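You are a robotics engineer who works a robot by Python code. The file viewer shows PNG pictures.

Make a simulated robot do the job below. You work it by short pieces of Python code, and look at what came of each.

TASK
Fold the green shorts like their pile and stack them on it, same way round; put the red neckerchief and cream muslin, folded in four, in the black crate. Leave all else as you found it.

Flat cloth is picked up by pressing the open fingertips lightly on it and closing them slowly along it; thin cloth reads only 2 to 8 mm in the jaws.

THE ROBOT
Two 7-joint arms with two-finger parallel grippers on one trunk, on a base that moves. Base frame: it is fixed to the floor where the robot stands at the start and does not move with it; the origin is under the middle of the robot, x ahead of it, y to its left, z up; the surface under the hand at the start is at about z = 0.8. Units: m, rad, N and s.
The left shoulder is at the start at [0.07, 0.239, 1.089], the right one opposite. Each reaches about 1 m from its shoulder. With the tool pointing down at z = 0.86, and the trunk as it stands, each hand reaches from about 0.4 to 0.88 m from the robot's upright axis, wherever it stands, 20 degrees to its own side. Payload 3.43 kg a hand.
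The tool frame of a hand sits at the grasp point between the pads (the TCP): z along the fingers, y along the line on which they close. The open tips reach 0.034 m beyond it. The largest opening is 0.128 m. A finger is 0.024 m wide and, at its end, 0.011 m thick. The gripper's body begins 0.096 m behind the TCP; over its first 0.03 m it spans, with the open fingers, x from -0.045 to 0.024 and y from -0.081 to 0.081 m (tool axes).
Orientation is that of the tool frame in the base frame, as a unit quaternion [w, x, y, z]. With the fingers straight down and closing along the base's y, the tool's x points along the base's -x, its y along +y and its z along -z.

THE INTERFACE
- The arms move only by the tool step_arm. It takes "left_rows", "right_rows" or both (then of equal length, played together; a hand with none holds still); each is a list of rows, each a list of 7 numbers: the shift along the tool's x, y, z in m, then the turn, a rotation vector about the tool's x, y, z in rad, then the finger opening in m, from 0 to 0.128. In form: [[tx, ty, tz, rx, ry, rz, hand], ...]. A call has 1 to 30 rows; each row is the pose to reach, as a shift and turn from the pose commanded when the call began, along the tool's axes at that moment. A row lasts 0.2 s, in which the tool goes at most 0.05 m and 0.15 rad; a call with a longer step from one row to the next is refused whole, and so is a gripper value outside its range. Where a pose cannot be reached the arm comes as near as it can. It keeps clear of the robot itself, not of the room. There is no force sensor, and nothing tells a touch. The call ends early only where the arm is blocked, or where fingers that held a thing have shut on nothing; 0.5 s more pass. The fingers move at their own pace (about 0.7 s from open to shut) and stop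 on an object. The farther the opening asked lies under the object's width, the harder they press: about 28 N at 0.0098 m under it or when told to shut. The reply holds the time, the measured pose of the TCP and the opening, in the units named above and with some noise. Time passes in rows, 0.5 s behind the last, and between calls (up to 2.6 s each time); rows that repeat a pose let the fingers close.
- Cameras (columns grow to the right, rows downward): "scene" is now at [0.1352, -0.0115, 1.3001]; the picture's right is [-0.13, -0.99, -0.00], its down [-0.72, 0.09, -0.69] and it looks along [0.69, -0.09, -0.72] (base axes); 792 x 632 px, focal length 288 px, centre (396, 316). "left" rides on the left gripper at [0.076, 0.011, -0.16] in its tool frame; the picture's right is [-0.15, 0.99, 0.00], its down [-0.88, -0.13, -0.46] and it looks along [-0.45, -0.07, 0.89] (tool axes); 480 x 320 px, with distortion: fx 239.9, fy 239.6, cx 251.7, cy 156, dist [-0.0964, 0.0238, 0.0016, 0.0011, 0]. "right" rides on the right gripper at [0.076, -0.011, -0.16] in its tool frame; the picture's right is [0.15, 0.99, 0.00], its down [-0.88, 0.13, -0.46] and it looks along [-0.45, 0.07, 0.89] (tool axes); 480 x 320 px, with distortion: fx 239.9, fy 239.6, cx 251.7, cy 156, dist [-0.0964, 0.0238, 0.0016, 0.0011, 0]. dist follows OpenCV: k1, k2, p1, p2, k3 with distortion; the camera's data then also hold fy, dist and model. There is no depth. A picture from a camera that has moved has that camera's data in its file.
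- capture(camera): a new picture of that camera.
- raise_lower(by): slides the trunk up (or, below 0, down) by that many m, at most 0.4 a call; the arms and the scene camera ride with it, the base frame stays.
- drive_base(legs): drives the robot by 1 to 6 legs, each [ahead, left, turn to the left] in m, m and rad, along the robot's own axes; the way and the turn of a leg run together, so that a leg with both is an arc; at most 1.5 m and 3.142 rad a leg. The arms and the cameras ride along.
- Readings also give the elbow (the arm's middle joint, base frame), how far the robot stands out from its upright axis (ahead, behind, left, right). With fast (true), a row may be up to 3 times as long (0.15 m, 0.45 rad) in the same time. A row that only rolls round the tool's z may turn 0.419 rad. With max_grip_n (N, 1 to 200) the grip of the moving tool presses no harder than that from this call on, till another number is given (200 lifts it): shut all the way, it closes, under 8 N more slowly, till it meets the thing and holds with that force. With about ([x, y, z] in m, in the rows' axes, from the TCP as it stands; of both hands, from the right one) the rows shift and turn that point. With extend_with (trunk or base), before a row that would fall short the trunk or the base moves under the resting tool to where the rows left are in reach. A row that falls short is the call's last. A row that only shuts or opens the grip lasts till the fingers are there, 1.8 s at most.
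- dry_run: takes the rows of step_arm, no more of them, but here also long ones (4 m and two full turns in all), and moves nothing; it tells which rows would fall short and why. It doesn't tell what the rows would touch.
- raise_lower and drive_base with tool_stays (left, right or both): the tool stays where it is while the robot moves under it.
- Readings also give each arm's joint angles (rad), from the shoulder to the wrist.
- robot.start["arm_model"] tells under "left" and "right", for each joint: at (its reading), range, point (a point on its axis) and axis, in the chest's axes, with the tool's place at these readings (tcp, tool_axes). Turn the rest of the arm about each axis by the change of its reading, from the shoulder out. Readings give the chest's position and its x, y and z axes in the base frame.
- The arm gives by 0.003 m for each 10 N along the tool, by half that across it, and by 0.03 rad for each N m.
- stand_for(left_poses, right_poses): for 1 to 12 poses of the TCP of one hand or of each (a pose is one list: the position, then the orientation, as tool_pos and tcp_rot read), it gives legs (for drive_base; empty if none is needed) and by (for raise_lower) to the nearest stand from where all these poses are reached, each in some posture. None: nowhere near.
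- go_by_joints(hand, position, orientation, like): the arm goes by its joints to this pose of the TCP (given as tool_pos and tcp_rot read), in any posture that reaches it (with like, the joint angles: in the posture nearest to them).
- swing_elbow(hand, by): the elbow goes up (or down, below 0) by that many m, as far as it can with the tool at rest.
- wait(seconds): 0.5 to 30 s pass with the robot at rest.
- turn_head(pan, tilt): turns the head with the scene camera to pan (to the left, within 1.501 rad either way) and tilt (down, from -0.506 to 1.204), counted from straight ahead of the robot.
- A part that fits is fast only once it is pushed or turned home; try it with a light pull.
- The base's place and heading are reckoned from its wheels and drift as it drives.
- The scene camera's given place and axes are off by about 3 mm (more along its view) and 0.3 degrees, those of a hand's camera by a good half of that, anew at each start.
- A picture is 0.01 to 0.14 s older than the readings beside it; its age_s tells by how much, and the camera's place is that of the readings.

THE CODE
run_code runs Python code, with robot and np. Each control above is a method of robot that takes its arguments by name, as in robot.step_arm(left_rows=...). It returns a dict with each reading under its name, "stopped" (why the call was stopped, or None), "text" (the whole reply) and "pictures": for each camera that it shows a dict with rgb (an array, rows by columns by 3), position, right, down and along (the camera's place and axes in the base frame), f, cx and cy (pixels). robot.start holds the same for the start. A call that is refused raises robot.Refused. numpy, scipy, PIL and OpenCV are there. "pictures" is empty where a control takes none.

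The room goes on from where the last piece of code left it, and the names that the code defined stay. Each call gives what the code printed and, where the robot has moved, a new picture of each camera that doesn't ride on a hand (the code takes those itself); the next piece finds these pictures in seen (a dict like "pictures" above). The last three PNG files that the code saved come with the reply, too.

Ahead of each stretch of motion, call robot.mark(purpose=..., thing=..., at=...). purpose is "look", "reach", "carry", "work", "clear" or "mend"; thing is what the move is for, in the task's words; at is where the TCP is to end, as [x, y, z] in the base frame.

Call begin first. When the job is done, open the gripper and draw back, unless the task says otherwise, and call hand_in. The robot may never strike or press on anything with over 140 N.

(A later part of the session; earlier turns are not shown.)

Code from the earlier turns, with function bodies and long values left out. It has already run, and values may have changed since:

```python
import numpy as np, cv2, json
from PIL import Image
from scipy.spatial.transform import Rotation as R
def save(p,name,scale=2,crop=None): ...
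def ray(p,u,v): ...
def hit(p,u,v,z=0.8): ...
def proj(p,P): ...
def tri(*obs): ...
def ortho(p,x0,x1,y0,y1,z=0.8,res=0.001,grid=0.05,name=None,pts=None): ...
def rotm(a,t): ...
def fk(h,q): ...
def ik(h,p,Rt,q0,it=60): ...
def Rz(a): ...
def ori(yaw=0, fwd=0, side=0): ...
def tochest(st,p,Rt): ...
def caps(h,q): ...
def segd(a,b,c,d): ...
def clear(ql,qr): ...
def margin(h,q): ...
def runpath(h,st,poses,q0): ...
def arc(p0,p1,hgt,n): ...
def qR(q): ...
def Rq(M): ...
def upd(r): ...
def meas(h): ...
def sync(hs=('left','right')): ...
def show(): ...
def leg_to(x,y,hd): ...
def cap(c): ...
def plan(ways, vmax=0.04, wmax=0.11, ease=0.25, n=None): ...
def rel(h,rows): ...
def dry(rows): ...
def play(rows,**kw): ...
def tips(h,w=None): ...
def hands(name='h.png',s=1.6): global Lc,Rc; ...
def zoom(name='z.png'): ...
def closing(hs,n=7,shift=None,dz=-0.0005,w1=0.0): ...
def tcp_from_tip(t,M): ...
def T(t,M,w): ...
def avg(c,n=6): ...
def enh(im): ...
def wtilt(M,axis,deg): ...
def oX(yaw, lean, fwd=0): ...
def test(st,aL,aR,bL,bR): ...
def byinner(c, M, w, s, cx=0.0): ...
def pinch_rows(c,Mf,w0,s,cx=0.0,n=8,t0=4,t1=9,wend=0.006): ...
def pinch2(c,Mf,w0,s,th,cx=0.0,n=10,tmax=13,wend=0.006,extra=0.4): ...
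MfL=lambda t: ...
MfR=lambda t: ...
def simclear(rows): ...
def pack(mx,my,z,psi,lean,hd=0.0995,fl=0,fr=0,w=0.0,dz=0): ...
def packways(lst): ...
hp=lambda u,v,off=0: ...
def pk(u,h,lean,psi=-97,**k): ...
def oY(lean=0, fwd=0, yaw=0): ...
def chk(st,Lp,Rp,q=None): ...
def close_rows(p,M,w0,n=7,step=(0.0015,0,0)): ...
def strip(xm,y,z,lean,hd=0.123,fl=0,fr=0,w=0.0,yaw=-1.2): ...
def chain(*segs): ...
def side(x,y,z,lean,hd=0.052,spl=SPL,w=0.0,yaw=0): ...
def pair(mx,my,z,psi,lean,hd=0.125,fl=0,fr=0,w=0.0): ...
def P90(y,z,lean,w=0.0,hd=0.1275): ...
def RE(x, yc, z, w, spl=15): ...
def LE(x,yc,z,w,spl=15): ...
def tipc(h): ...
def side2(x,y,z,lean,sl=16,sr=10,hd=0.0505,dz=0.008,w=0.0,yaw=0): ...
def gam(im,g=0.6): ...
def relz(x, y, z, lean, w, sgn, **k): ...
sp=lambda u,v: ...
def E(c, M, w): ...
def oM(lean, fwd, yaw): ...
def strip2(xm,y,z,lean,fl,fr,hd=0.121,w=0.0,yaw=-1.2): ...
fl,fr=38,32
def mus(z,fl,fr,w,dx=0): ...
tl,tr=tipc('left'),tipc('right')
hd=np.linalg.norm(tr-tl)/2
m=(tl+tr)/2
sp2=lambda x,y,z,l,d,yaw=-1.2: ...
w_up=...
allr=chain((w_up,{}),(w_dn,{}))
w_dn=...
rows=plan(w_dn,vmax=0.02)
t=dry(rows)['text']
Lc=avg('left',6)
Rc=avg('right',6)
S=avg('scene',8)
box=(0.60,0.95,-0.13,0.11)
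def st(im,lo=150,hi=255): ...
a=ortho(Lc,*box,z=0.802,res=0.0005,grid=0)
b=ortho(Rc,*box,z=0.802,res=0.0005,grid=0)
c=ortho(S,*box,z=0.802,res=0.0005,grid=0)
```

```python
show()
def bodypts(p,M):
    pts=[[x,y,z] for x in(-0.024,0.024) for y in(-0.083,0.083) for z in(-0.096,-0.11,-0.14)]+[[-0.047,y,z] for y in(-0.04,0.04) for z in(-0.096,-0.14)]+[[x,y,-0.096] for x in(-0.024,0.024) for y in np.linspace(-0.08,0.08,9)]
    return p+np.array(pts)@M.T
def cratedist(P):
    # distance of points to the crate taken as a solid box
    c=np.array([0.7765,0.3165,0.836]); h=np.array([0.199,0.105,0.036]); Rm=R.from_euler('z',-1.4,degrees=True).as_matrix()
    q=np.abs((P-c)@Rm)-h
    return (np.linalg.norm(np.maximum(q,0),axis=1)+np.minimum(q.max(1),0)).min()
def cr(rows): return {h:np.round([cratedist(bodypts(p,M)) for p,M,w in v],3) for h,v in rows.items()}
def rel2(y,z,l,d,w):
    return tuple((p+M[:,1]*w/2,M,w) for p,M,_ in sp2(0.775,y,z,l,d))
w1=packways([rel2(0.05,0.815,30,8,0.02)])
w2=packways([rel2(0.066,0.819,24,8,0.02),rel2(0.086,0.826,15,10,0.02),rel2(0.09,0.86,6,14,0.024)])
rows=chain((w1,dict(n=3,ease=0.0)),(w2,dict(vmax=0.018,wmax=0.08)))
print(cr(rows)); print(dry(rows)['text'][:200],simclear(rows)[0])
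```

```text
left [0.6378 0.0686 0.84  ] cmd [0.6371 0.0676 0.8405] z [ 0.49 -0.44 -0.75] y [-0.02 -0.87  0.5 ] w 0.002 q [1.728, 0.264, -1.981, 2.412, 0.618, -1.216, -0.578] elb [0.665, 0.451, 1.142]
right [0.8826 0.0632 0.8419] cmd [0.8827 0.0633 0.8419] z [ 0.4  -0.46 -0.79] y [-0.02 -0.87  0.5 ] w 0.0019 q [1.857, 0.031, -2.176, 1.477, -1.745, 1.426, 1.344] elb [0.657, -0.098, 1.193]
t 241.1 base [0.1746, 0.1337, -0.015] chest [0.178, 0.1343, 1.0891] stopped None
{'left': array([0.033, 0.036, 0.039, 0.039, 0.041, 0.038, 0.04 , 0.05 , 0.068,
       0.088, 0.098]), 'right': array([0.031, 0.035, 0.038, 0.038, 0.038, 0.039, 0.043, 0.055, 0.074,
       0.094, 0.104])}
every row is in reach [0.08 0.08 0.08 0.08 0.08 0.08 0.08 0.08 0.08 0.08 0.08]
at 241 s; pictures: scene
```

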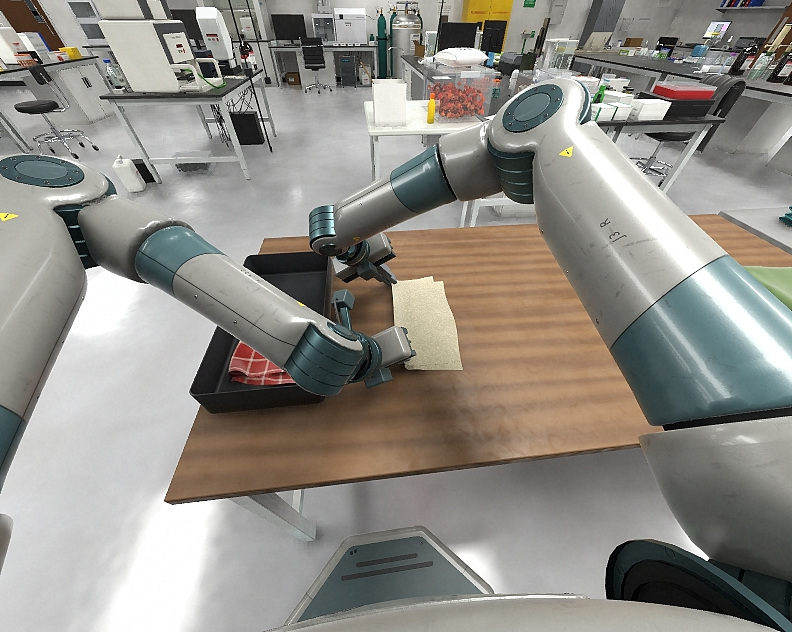

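```python
w2=packways([rel2(0.066,0.819,24,8,0.02),rel2(0.086,0.826,15,10,0.02),rel2(0.09,0.86,6,14,0.024),
   (T([0.69,0.11,0.895],oX(-52,8,0),0.035),T([0.90,0.02,0.885],oX(-48,2,-14),0.015)),
   (LE(0.764,0.085,0.875,0.05,22),T([0.905,-0.05,0.86],oX(0,-8,-10),0.012))])
rows=chain((w1,dict(n=3,ease=0.0)),(w2,dict(vmax=0.02,wmax=0.11,ease=0.2)))
t=dry(rows)['text']; print(len(rows['left']),{h:v.min() for h,v in cr(rows).items()},t[:300],simclear(rows)[0])
if t.startswith('every row') and simclear(rows)[0].min()>0.01:
    robot.mark(purpose='clear',thing='cream muslin',at=list(np.round(w2['right'][-1][0],3)))
    play(rows); show(); hands()
    Lc=avg('left',4);Rc=avg('right',4);S=avg('scene',6)
    a=ortho(Lc,*box,z=0.802,res=0.0005,grid=0.02);b=ortho(Rc,*box,z=0.802,res=0.0005,grid=0.02);c=ortho(S,*box,z=0.802,res=0.0005,grid=0.02)
    Image.fromarray(np.hstack([a,b,c])).save('o.png')
```

```text
28 {'left': np.float64(0.033), 'right': np.float64(0.031)} every row is in reach [0.08 0.08 0.08 0.08 0.08 0.08 0.08 0.08 0.08 0.08 0.08 0.08 0.08 0.09
 0.08 0.06 0.05 0.05 0.05 0.06 0.07 0.08 0.1  0.1  0.11 0.11 0.11 0.11]
left [0.7642 0.0872 0.9103] cmd [0.764  0.0866 0.911 ] z [ 0.01 -0.38 -0.93] y [1.   0.   0.01] w 0.0481 q [1.876, 0.354, -1.88, 1.735, 1.93, -0.958, -0.297] elb [0.644, 0.487, 1.203]
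right [ 0.9094 -0.0558  0.8929] cmd [ 0.9097 -0.0559  0.8932] z [-0.13  0.18 -0.98] y [ 0.99 -0.   -0.14] w 0.0138 q [1.7, 0.428, -1.738, 1.049, -1.194, 1.541, -0.969] elb [0.639, -0.259, 1.135]
t 247.2 base [0.1746, 0.1337, -0.015] chest [0.1785, 0.1336, 1.0881] stopped None
at 247 s; pictures: scene, h.png, o.png
```

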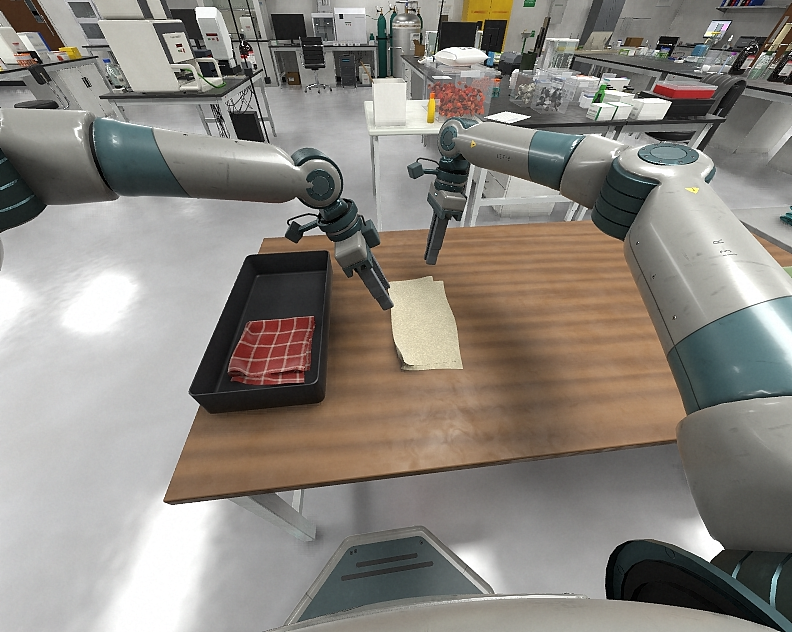

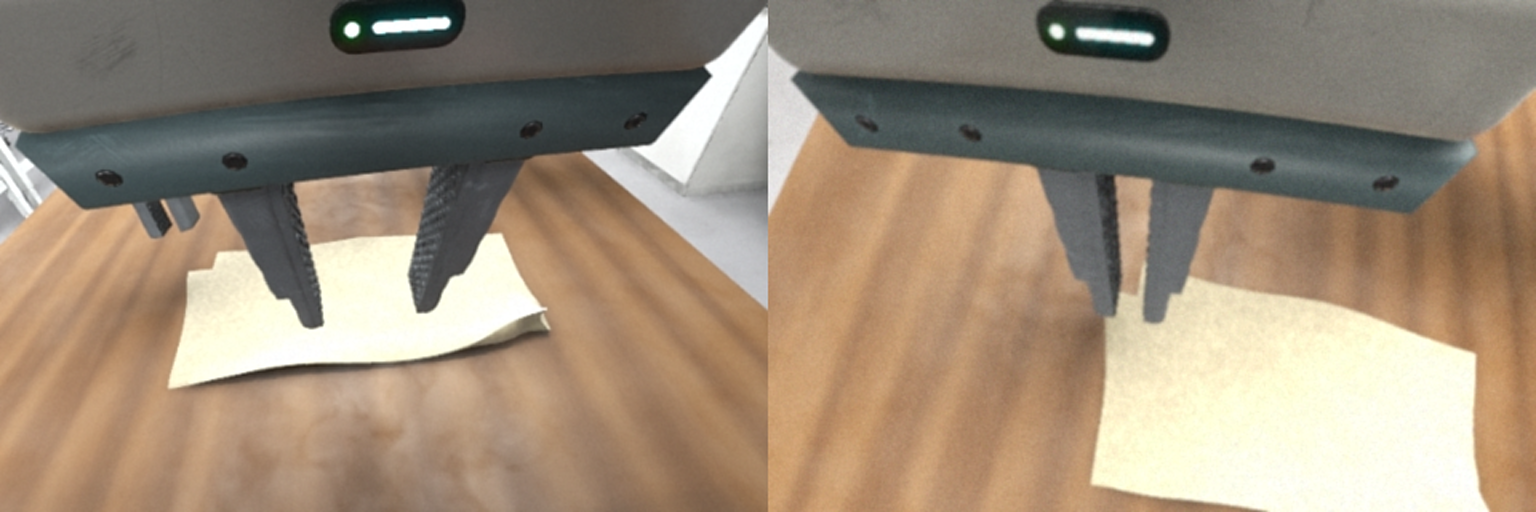

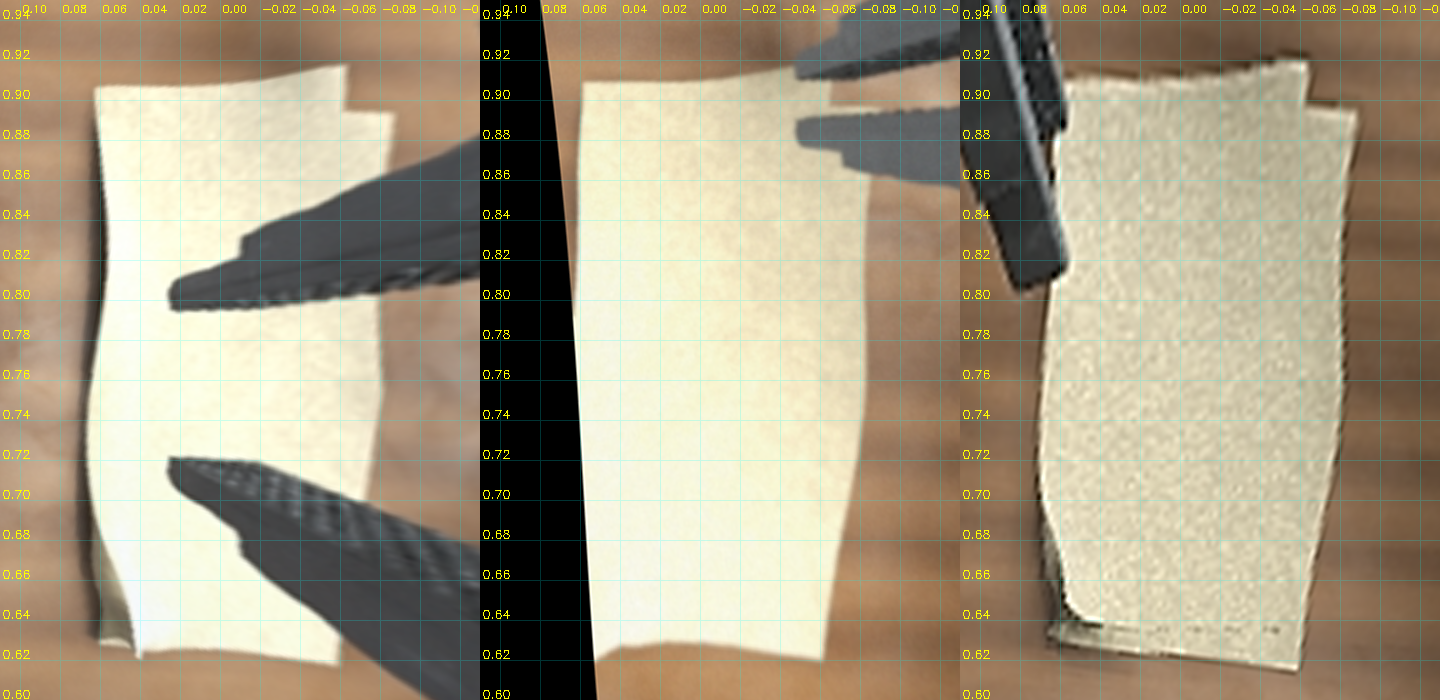

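```python
Mn=oX(0,-8,-10); wn=0.012
def NC(x,y,z): return (np.array([x,y,z])-Mn@np.array([-0.012,wn/2+0.011,0.034]),Mn,wn)
robot.mark(purpose='work',thing='cream muslin',at=list(np.round(NC(0.903,-0.074,0.8)[0],3)))
rows=chain(({'right':[NC(0.911,-0.056,0.815),NC(0.911,-0.056,0.7998)]},dict(vmax=0.018)),
           ({'right':[NC(0.902,-0.074,0.7998)]},dict(n=5)),
           ({'right':[NC(0.902,-0.074,0.812),RE(0.84,-0.078,0.85,0.035,11),RE(0.764,-0.076,0.845,0.05,12)]},dict(vmax=0.03)))
t=dry(rows)['text']; print(len(rows['right']),t[:300],simclear(rows)[0])
if t.startswith('every row') and simclear(rows)[0].min()>0.01:
    play(rows); show(); hands()
    Lc=avg('left',4);Rc=avg('right',6);S=avg('scene',6)
    a=ortho(Lc,*box,z=0.802,res=0.0005,grid=0.02);b=ortho(Rc,*box,z=0.802,res=0.0005,grid=0.02);c=ortho(S,*box,z=0.802,res=0.0005,grid=0.02)
    Image.fromarray(np.hstack([a,b,c])).save('o.png')
```

```text
17 every row is in reach [0.1  0.09 0.09 0.09 0.09 0.09 0.09 0.1  0.1  0.1  0.1  0.1  0.09 0.09
 0.09 0.09 0.09]
left [0.7642 0.0867 0.9104] cmd [0.764  0.0866 0.911 ] z [ 0.01 -0.38 -0.93] y [1.   0.   0.01] w 0.0481 q [1.874, 0.353, -1.881, 1.733, 1.93, -0.958, -0.298] elb [0.644, 0.487, 1.203]
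right [ 0.7632 -0.0708  0.8794] cmd [ 0.764  -0.0713  0.8808] z [ 0.    0.21 -0.98] y [ 1.   -0.01 -0.  ] w 0.0508 q [1.765, 0.784, -1.78, 1.847, -1.351, 1.285, -0.557] elb [0.558, -0.39, 1.146]
t 252.0 base [0.1745, 0.1337, -0.015] chest [0.178, 0.1332, 1.0891] stopped None
at 252 s; pictures: scene, h.png, o.png
```

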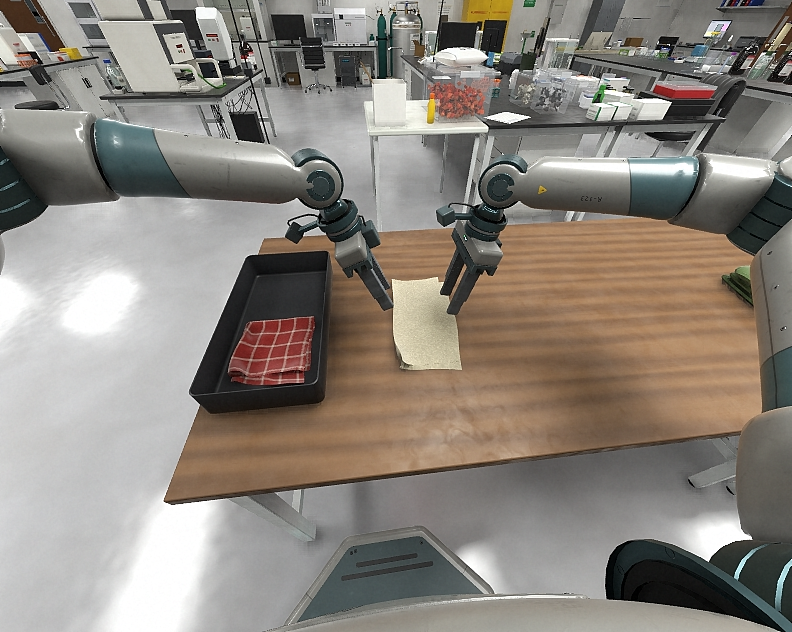

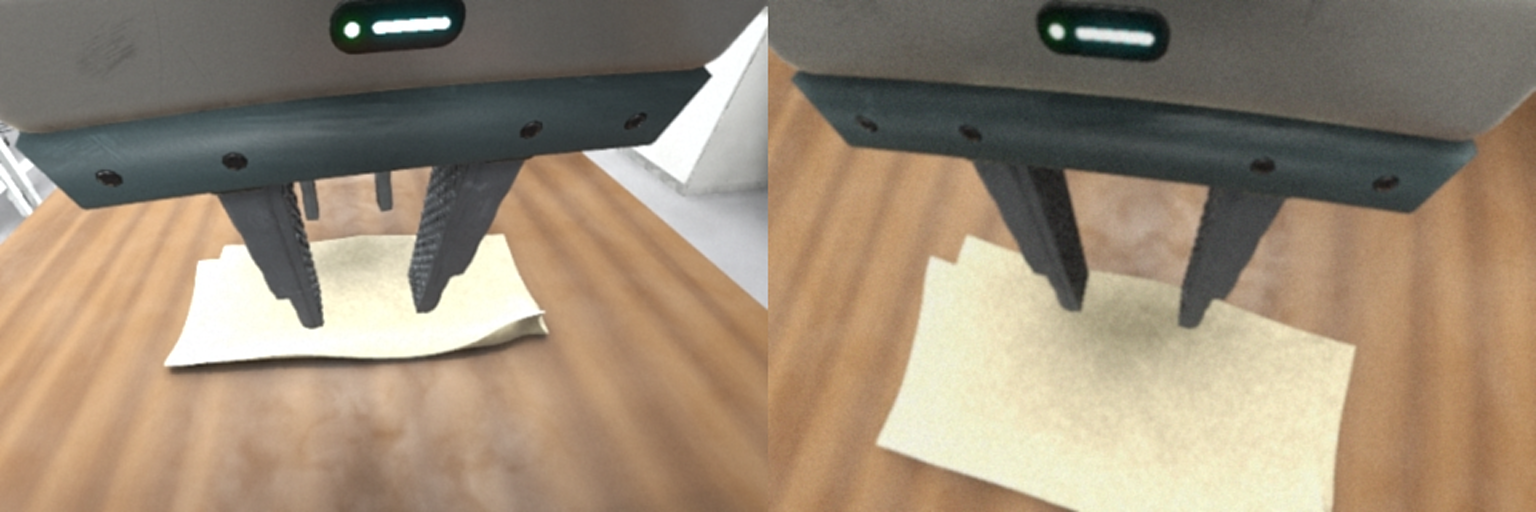

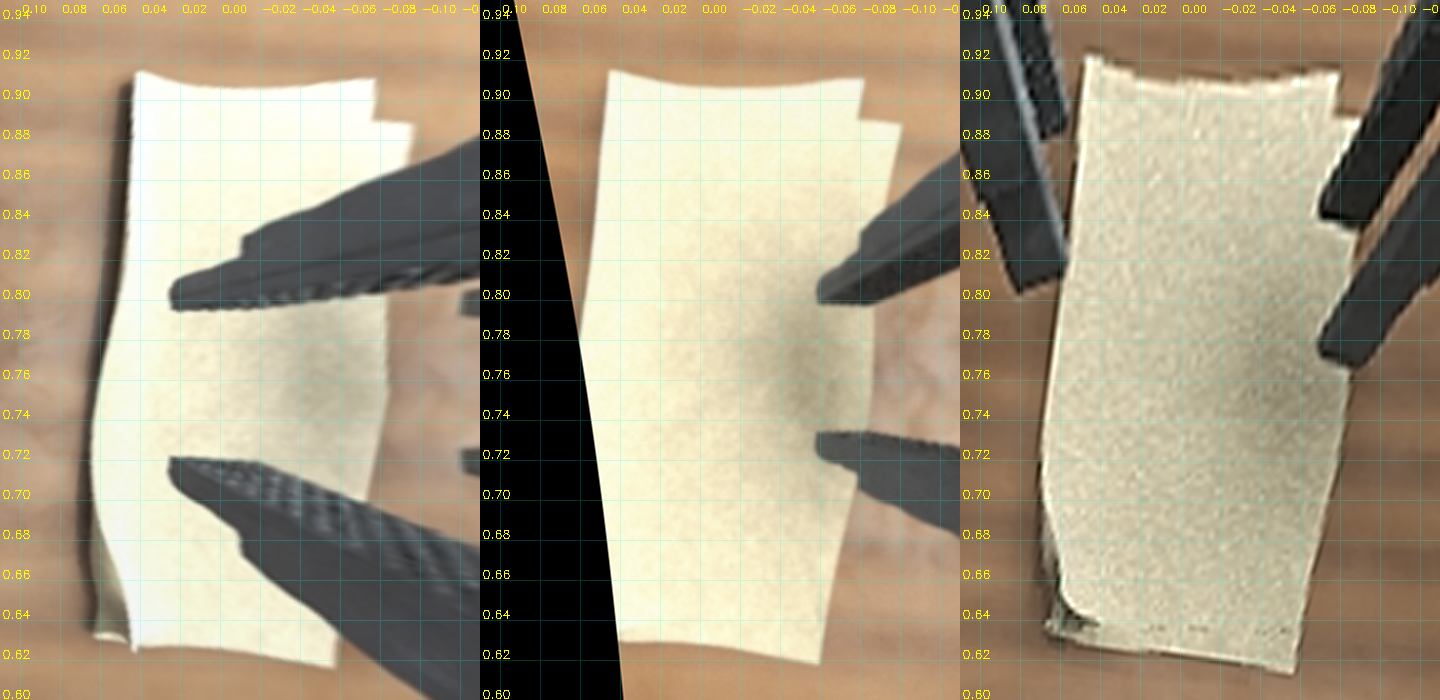

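```python
yw=-4.7
def RE2(x,y,z,w,s): M=oX(yw,0,-s); return (np.array([x,y,z])-M@np.array([-0.012,0,0.034]),M,w)
def LE2(x,y,z,w,s): M=oX(yw,0,s); return (np.array([x,y,z])-M@np.array([0.012,0,0.034]),M,w)
w0=0.056; sl,sr=19,11
pl=LE2(0.7725,0.053,0.8006,w0,sl); pr=RE2(0.7622,-0.072,0.7998,w0,sr)
w_p=packways([(LE2(0.7725,0.053,0.82,w0,sl),RE2(0.7622,-0.072,0.812,w0,sr)),(pl,pr)])
yc=0.307
s3=lambda x,y,z,l,yaw=-1.5,sl=16,sr=11,dz=0.005:side2(x,y,z,l,sl,sr,0.0508,dz,0.0,yaw)
w_a=packways([s3(0.768,0.002,0.84,0,-4.7,19,11,0.002),s3(0.78,0.01,0.93,3,-4,18,11,0.003),s3(0.86,0.06,0.98,14,-3),s3(0.97,0.14,0.99,27),s3(1.025,0.24,0.985,33),s3(1.025,yc-0.002,0.955,33)])
w_b=packways([s3(0.975,yc,0.935,31),s3(0.92,yc+0.001,0.888,27),s3(0.868,yc+0.002,0.846,25),s3(0.828,yc+0.003,0.82,25)])
rows=chain((w_p,{}),(w_a,dict(vmax=0.03)),(w_b,dict(vmax=0.02)))
c,q=simclear(rows); print(len(c),c); print(dry(rows)['text'][:700]); print(cr(rows))
```

```text
44 [0.07 0.06 0.06 0.06 0.06 0.06 0.06 0.06 0.06 0.06 0.06 0.05 0.05 0.05
 0.05 0.05 0.05 0.05 0.05 0.05 0.05 0.05 0.05 0.05 0.05 0.05 0.05 0.05
 0.05 0.05 0.05 0.05 0.05 0.05 0.05 0.05 0.05 0.05 0.05 0.05 0.05 0.05
 0.05 0.05]
every row is in reach
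{'left': array([0.134, 0.123, 0.111, 0.112, 0.114, 0.118, 0.128, 0.144, 0.165,
       0.185, 0.199, 0.207, 0.21 , 0.208, 0.204, 0.199, 0.195, 0.191,
       0.187, 0.182, 0.177, 0.172, 0.169, 0.163, 0.156, 0.148, 0.143,
       0.14 , 0.139, 0.137, 0.133, 0.128, 0.12 , 0.111, 0.1  , 0.089,
       0.078, 0.068, 0.057, 0.046, 0.037, 0.03 , 0.025, 0.023]), 'right': array([0.29 , 0.279, 0.276, 0.275, 0.274, 0.274, 0.277, 0.285, 0.296,
       0.307, 0.312, 0.31 , 0.302, 0.291, 0.279, 0.266, 0.253, 0.239,
       0.225, 0.209, 0.195, 0.183, 0.176, 0.168, 0.157, 0.148, 0.142,
       0.138, 0.138, 0.136, 0.132, 0.127, 0.119, 0.11 , 0.099, 0.088,
       0.078, 0.067, 0.056, 0.045, 0.036, 0.029, 0.024, 0.022])}
at 252 s; pictures: scene
```

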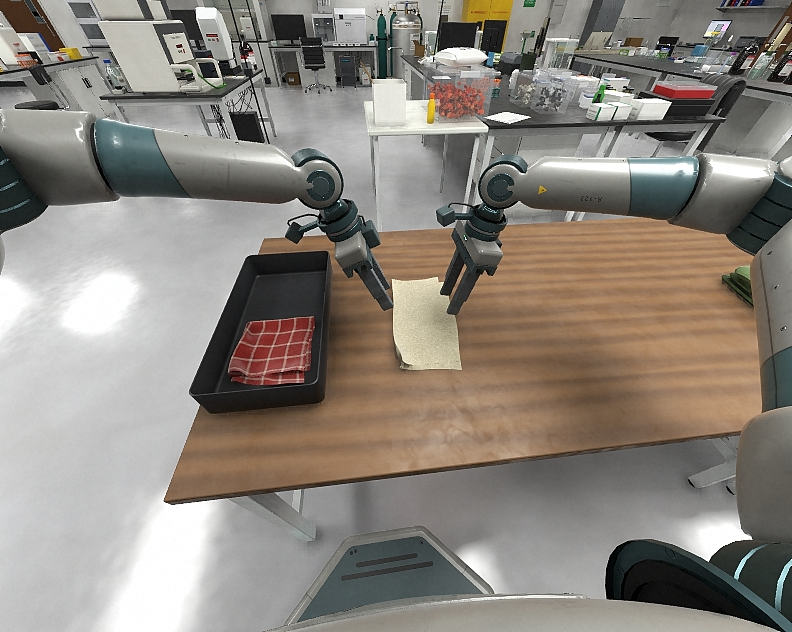

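```python
pl=LE2(0.7725,0.050,0.8006,w0,sl); pr=RE2(0.7622,-0.074,0.7998,w0,sr)
w_p=packways([(LE2(0.7725,0.050,0.822,w0,sl),RE2(0.7622,-0.074,0.814,w0,sr)),(pl,pr)])
rows=plan(w_p,vmax=0.018)
stp=0.0012*np.array([np.sin(np.radians(4.7)),np.cos(np.radians(4.7)),0])
rows['left']+=[pl]+close_rows(pl[0],pl[1],w0,10,stp); rows['right']+=[pr]+close_rows(pr[0],pr[1],w0,10,stp)
t=dry(rows)['text']; print(len(rows['left']),t[:200],simclear(rows)[0].min())
if t.startswith('every row'):
    robot.mark(purpose='reach',thing='cream muslin',at=list(np.round(pr[0],3)))
    play(rows); show(); hands()
    Lc=avg('left',4);Rc=avg('right',6);S=avg('scene',6)
    a=ortho(Lc,*box,z=0.802,res=0.0005,grid=0.02);b=ortho(Rc,*box,z=0.802,res=0.0005,grid=0.02);c=ortho(S,*box,z=0.802,res=0.0005,grid=0.02)
    Image.fromarray(np.hstack([a,b,c])).save('o.png')
```

```text
18 every row is in reach 0.06
left [0.7738 0.0611 0.8374] cmd [0.7735 0.0617 0.8367] z [-0.02 -0.33 -0.94] y [ 1.   -0.08  0.  ] w 0.0026 q [1.758, 0.251, -1.916, 1.616, 1.874, -0.953, -0.391] elb [0.664, 0.444, 1.158]
right [ 0.7634 -0.0569  0.8365] cmd [ 0.7636 -0.0568  0.8355] z [ 0.02  0.19 -0.98] y [ 1.   -0.08  0.  ] w 0.0027 q [1.703, 0.75, -1.81, 1.861, -1.447, 1.22, -0.422] elb [0.57, -0.379, 1.126]
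t 255.9 base [0.1746, 0.1337, -0.015] chest [0.1774, 0.133, 1.0893] stopped None
at 256 s; pictures: scene, h.png, o.png
```

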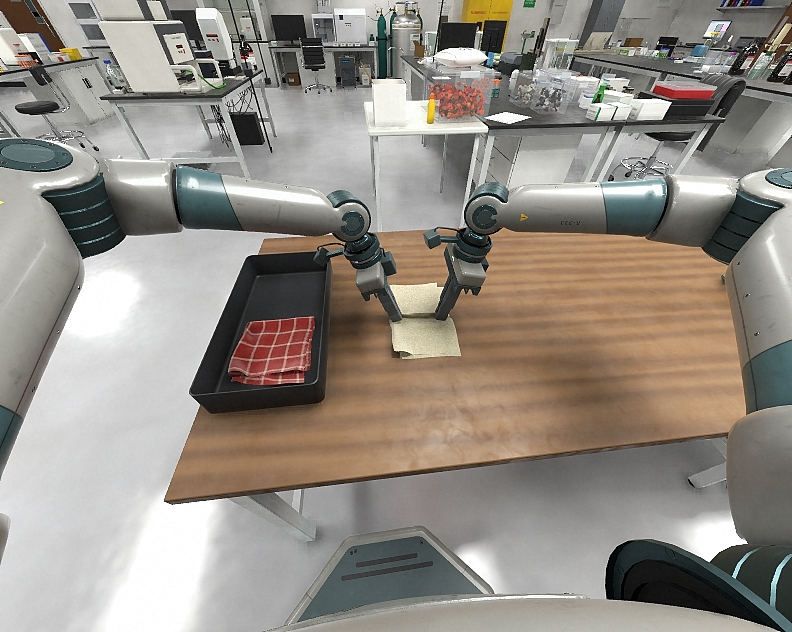

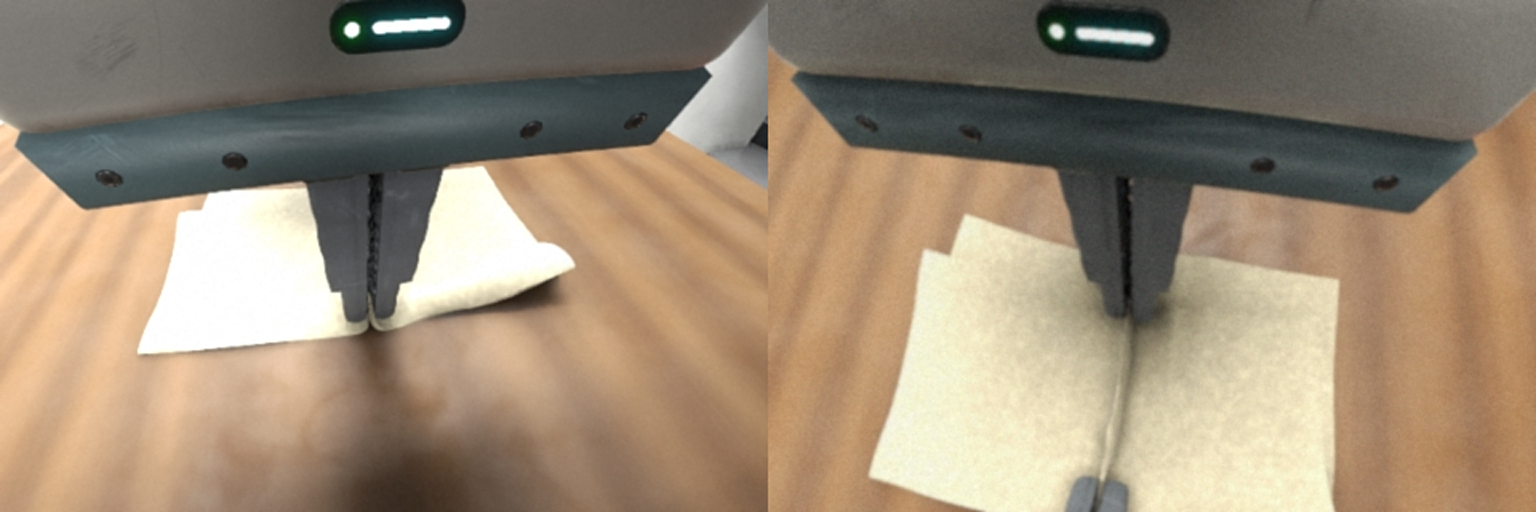

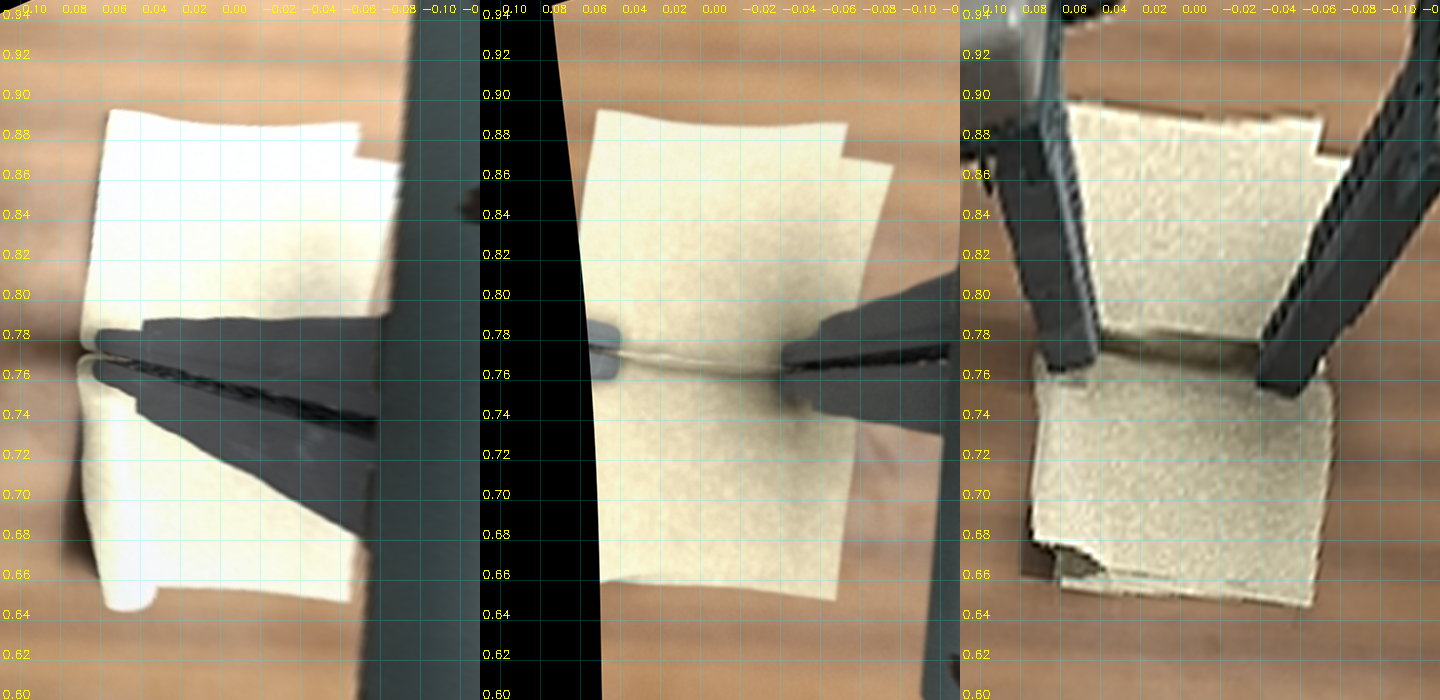

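```python
tl,tr=tipc('left'),tipc('right'); hd2=np.linalg.norm((tl-tr)[:2])/2; m=(tl+tr)/2; print(tl,tr,hd2,m)
s3=lambda x,y,z,l,yaw=-1.5,sl=16,sr=11,dz=0.004:side2(x,y,z,l,sl,sr,hd2,dz,0.0,yaw)
w_a=packways([s3(m[0],m[1],0.84,0,-5.2,19,11,0.0025),s3(0.778,0.008,0.93,3,-4.5,18,11,0.003),s3(0.86,0.055,0.98,14,-3),s3(0.97,0.135,0.995,26),s3(1.025,0.24,0.99,32),s3(1.025,yc-0.002,0.96,32)])
rows=plan(w_a,vmax=0.03)
t=dry(rows)['text']; print(len(rows['left']),t[:200],simclear(rows)[0].min())
if t.startswith('every row'):
    robot.mark(purpose='carry',thing='cream muslin',at=list(np.round(w_b['right'][-1][0],3)))
    play(rows); show(); hands(); S=avg('scene',3); save(S,'s.png',6,(220,170,400,330))
```

```text
[0.77255357 0.05065158 0.80450682] [ 0.76414846 -0.05030044  0.80208971] 0.050650653951147886 [7.68351014e-01 1.75571773e-04 8.03298263e-01]
25 every row is in reach 0.05
left [1.009  0.3657 0.9906] cmd [1.0093 0.3655 0.9897] z [ 0.5  -0.29 -0.82] y [ 0.85 -0.03  0.53] w 0.0026 q [1.876, 0.654, -1.855, 1.311, 1.745, -0.927, -1.025] elb [0.594, 0.605, 1.188]
right [1.005  0.2489 0.987 ] cmd [1.0058 0.2483 0.9863] z [ 0.53  0.17 -0.83] y [ 0.85 -0.02  0.53] w 0.0026 q [1.792, -0.061, -1.723, 0.934, -1.681, 1.11, -0.543] elb [0.657, -0.053, 1.178]
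t 262.3 base [0.1746, 0.1337, -0.015] chest [0.1787, 0.1356, 1.0887] stopped None
at 262 s; pictures: scene, h.png, s.png
```

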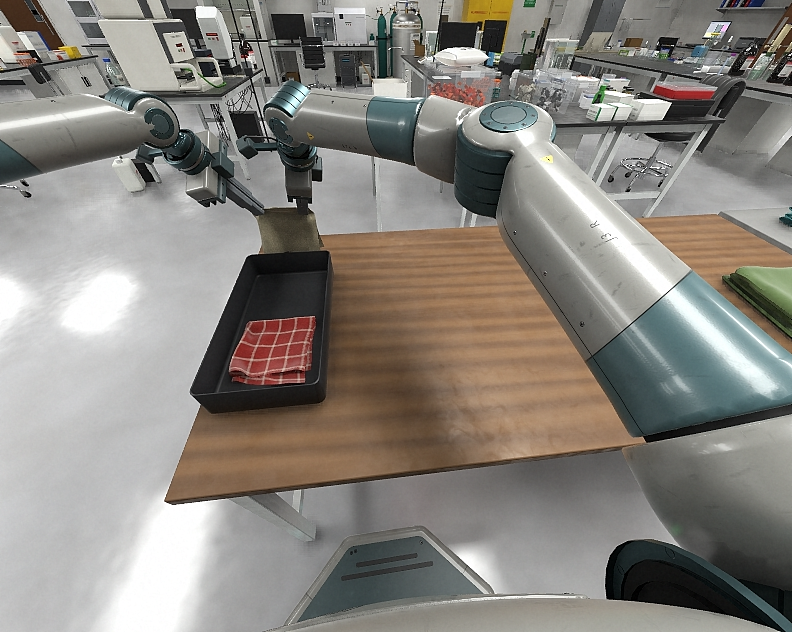

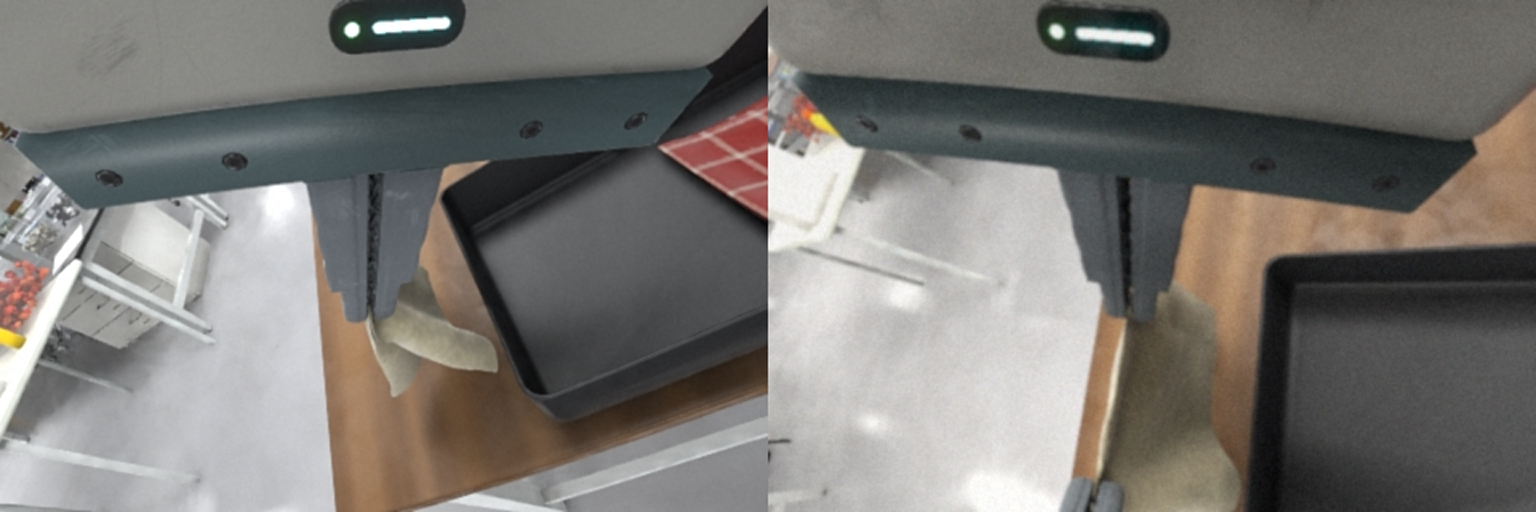

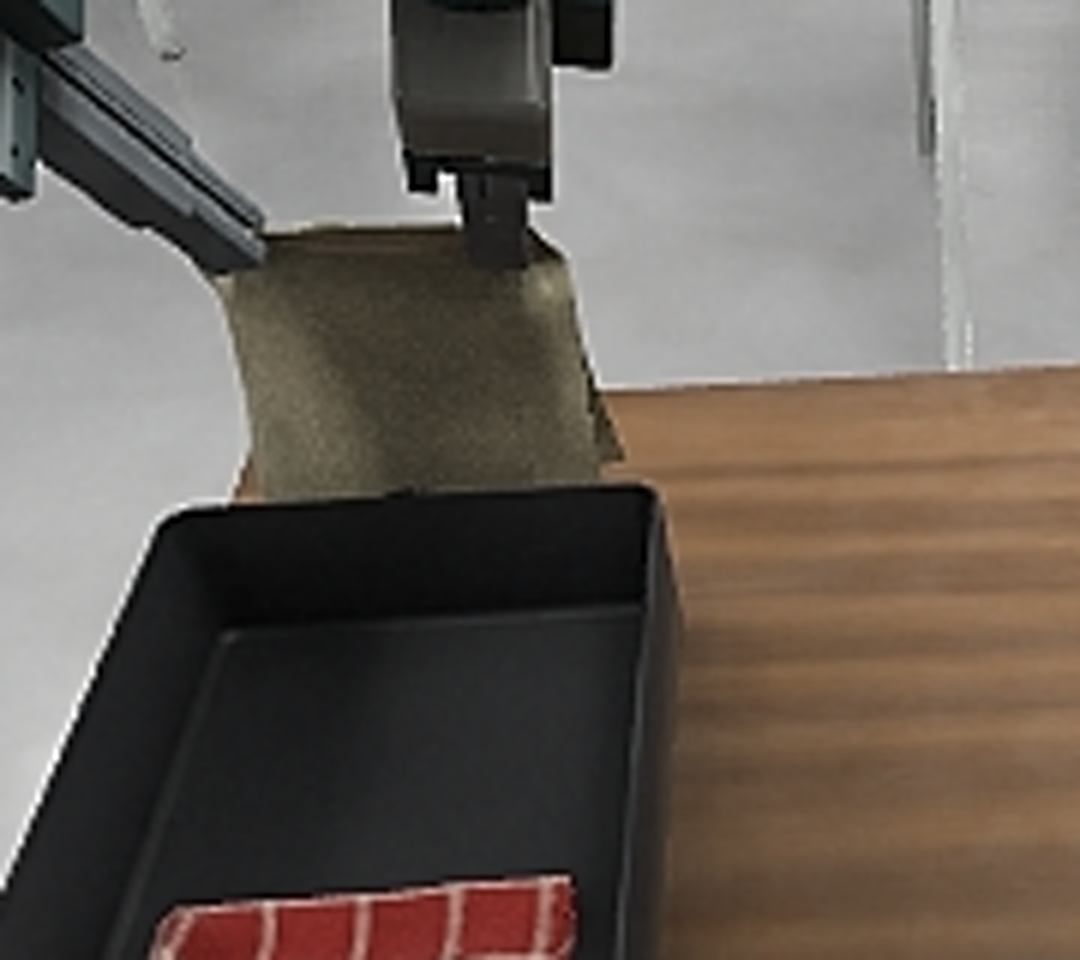

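```python
Lc=avg('left',4);Rc=avg('right',4)
print(tri((Lc,*hp(497,352,0)),(Rc,*hp(1241,490,768))))
for z in(0.84,0.85,0.86,0.87,0.88): print(z,hit(Lc,*hp(497,371,0),z),hit(Lc,*hp(393,396,0),z))
print('rim',hit(Lc,*hp(441,198,0),0.872),hit(Lc,*hp(530,392,0),0.872),hit(Lc,*hp(485,300,0),0.872),hit(Rc,*hp(1268,265,768),0.872),hit(Rc,*hp(1248,500,768),0.872))
print('floor',tri((Lc,*hp(474,236,0)),(Rc,*hp(1296,284,768))))
print('red',hit(Lc,*hp(659,146,0),0.816))
save(gam(Lc['rgb'][::-1,::-1].copy(),0.8),'l.png',8,(200,150,360,270))
```

```text
(array([0.99215257, 0.36087282, 0.84574535]), [0.0011, 0.0011])
0.84 [0.9974322  0.37169316 0.84      ] [1.08233933 0.35579098 0.84      ]
0.85 [0.99575504 0.37590003 0.85      ] [1.07750695 0.36058879 0.85      ]
0.86 [0.99407789 0.3801069  0.86      ] [1.07267457 0.36538659 0.86      ]
0.87 [0.99240074 0.38431377 0.87      ] [1.06784219 0.3701844  0.87      ]
0.88 [0.99072358 0.38852064 0.88      ] [1.06300981 0.37498221 0.88      ]
rim [0.9753301  0.21769516 0.872     ] [0.97903341 0.40525585 0.872     ] [0.97989707 0.33446514 0.872     ] [0.97437508 0.21076039 0.872     ] [0.98039371 0.35918698 0.872     ]
floor (array([0.97166119, 0.2013745 , 0.78595975]), [0.0011, 0.0011])
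red [0.79493801 0.24520783 0.816     ]
at 262 s; pictures: l.png
```

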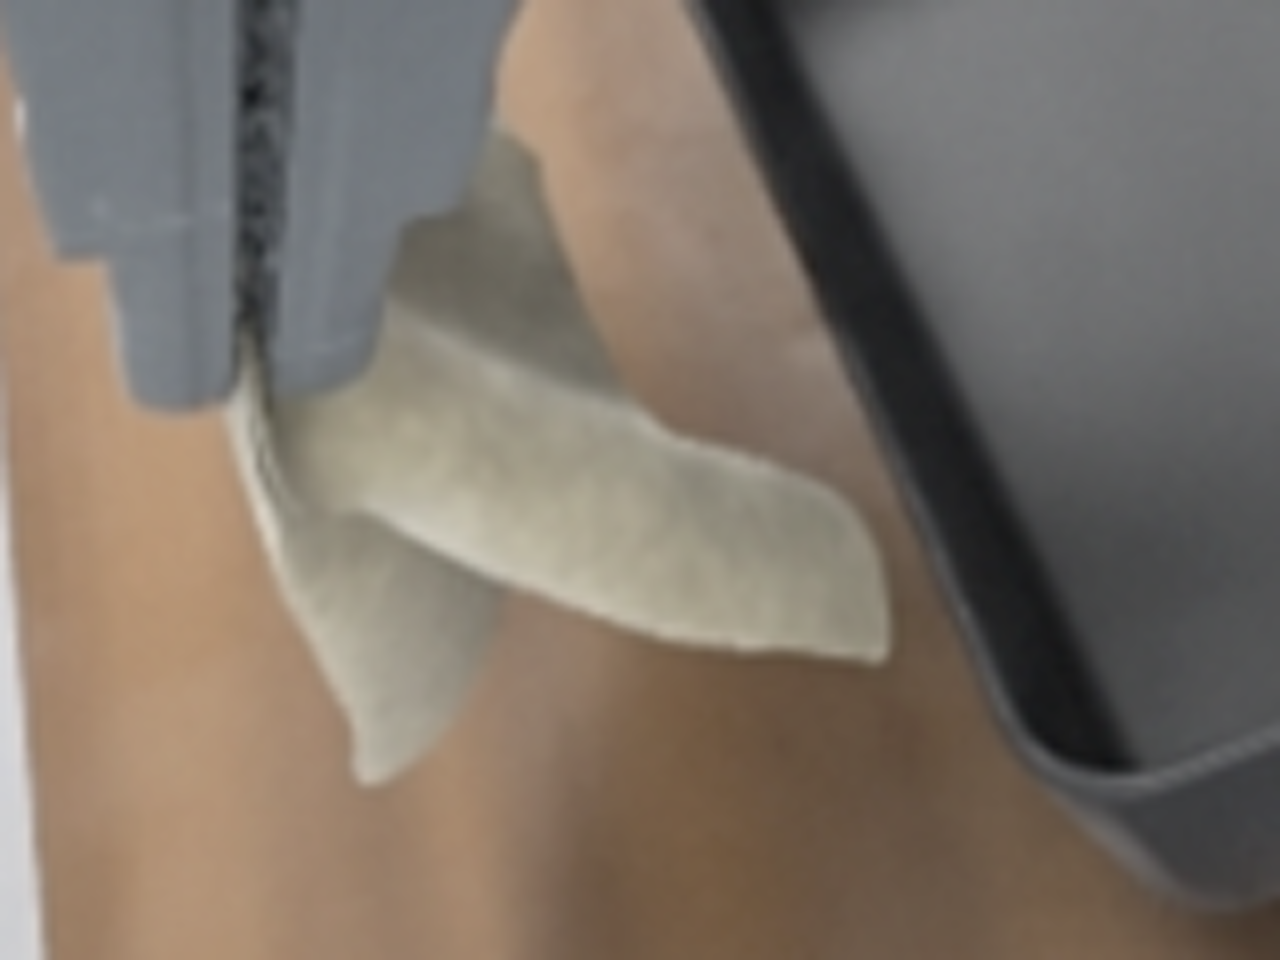

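```python
yc=0.316
w_b=packways([s3(0.98,yc-0.005,0.94,31,sl=15),s3(0.925,yc-0.002,0.895,27,sl=15),s3(0.872,yc-0.001,0.85,25,sl=15),s3(0.83,yc,0.82,25,sl=15)])
rows=plan(w_b,vmax=0.018)
t=dry(rows)['text']; print(len(rows['left']),t[:200],simclear(rows)[0].min(),{h:v.min() for h,v in cr(rows).items()})
if t.startswith('every row'):
    play(rows); show(); hands(); S=avg('scene',3); save(gam(S['rgb'],0.8),'s.png',8,(210,220,350,350))
```

```text
18 every row is in reach 0.05 {'left': np.float64(0.023), 'right': np.float64(0.022)}
left [0.8174 0.3762 0.8522] cmd [0.8177 0.3758 0.8518] z [ 0.41 -0.27 -0.87] y [ 0.9  -0.02  0.43] w 0.0026 q [1.864, 0.934, -2.049, 1.993, 1.347, -0.836, -0.49] elb [0.52, 0.696, 1.155]
right [0.8136 0.2596 0.8484] cmd [0.8144 0.2593 0.8482] z [ 0.42  0.18 -0.89] y [ 0.91 -0.02  0.42] w 0.0026 q [1.742, 0.061, -1.862, 1.653, -1.899, 1.115, 0.126] elb [0.665, -0.106, 1.153]
t 266.5 base [0.1746, 0.1337, -0.015] chest [0.1778, 0.1358, 1.0888] stopped None
at 266 s; pictures: scene, h.png, s.png
```

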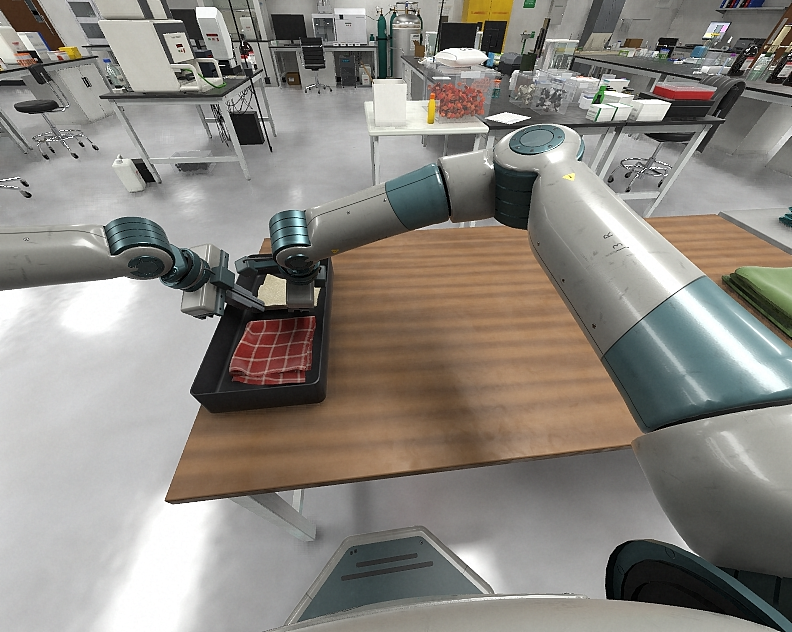

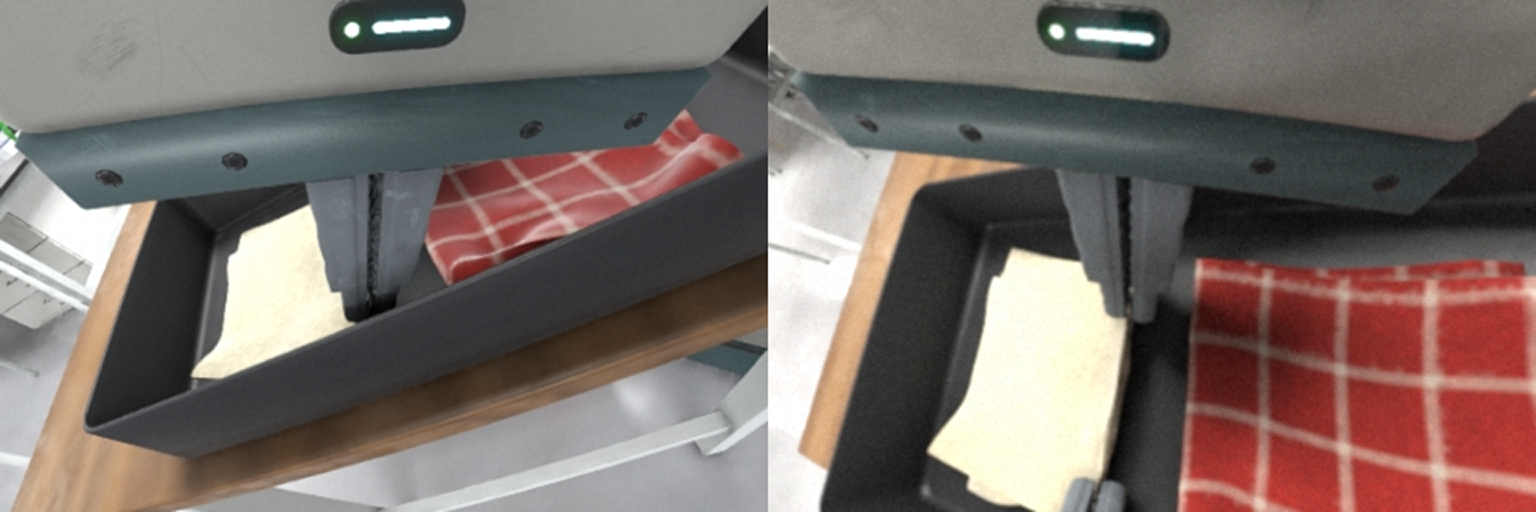

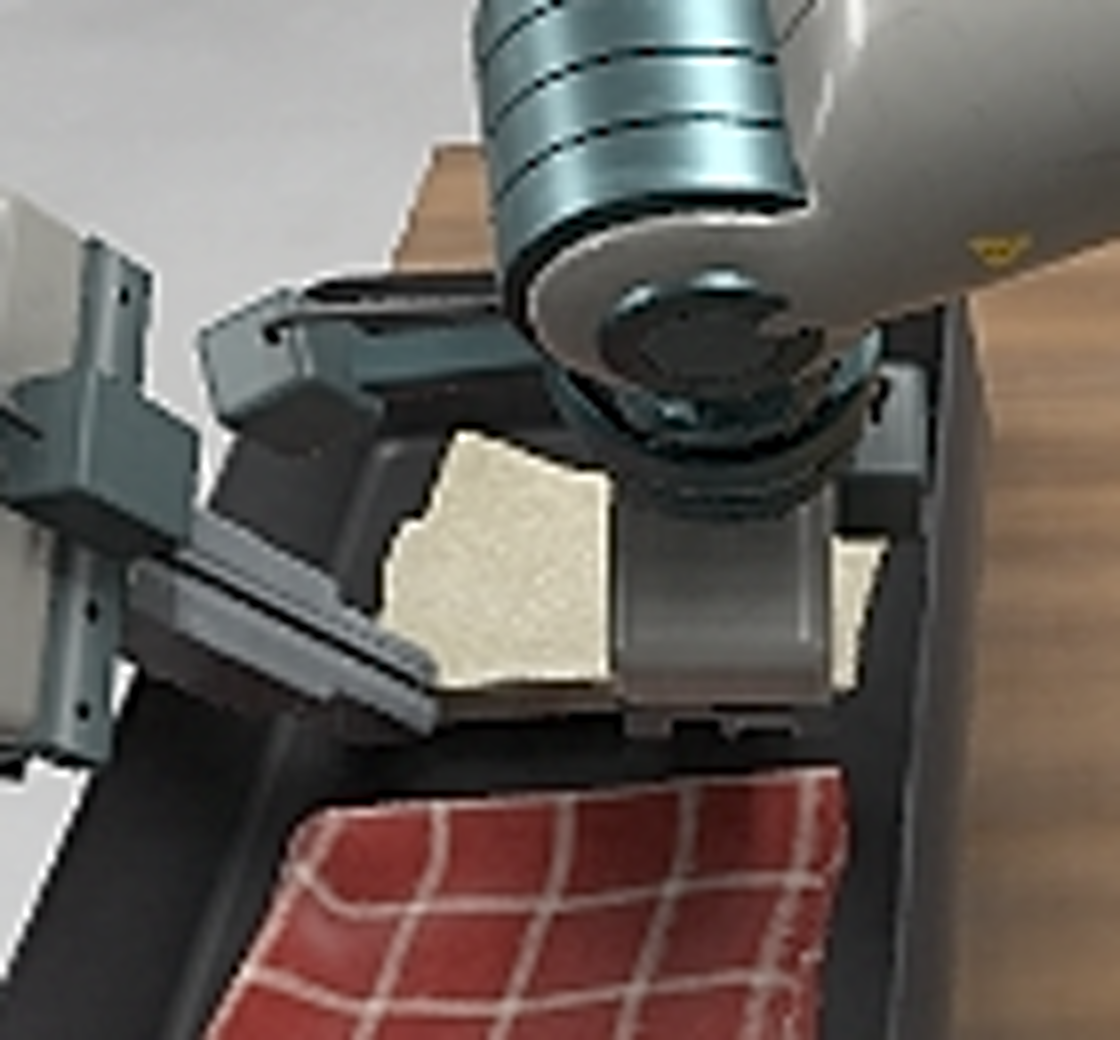

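```python
Lc=avg('left',4);Rc=avg('right',6);S=avg('scene',6)
bx=(0.76,1.0,0.19,0.44)
a=ortho(Lc,*bx,z=0.81,res=0.0005,grid=0.02);b=ortho(Rc,*bx,z=0.81,res=0.0005,grid=0.02);c=ortho(S,*bx,z=0.81,res=0.0005,grid=0.02)
Image.fromarray(np.hstack([a,b,c])).save('o.png')
save(Rc['rgb'][::-1,::-1].copy(),'r.png',6,(80,140,260,320))
save(Lc['rgb'][::-1,::-1].copy(),'l.png',7,(100,115,260,255))
print('fold-side far corner',tri((Lc,*hp(191,377,0)),(Rc,*hp(927,451,768)),(S,210+462/8-.45,220+430/8-.45)))
print('TF',tri((Lc,*hp(230,256,0)),(Rc,*hp(992,277,768))))
print('LF',tri((Lc,*hp(242,233,0)),(Rc,*hp(1011,248,768))))
```

```text
fold-side far corner (array([0.95425774, 0.37099916, 0.82734507]), [0.0014, 0.003, 0.0033])
TF (array([0.95378987, 0.24826783, 0.80383452]), [0.0008, 0.0008])
LF (array([0.94223275, 0.22548521, 0.80302326]), [0.0005, 0.0005])
at 266 s; pictures: o.png, r.png, l.png
```

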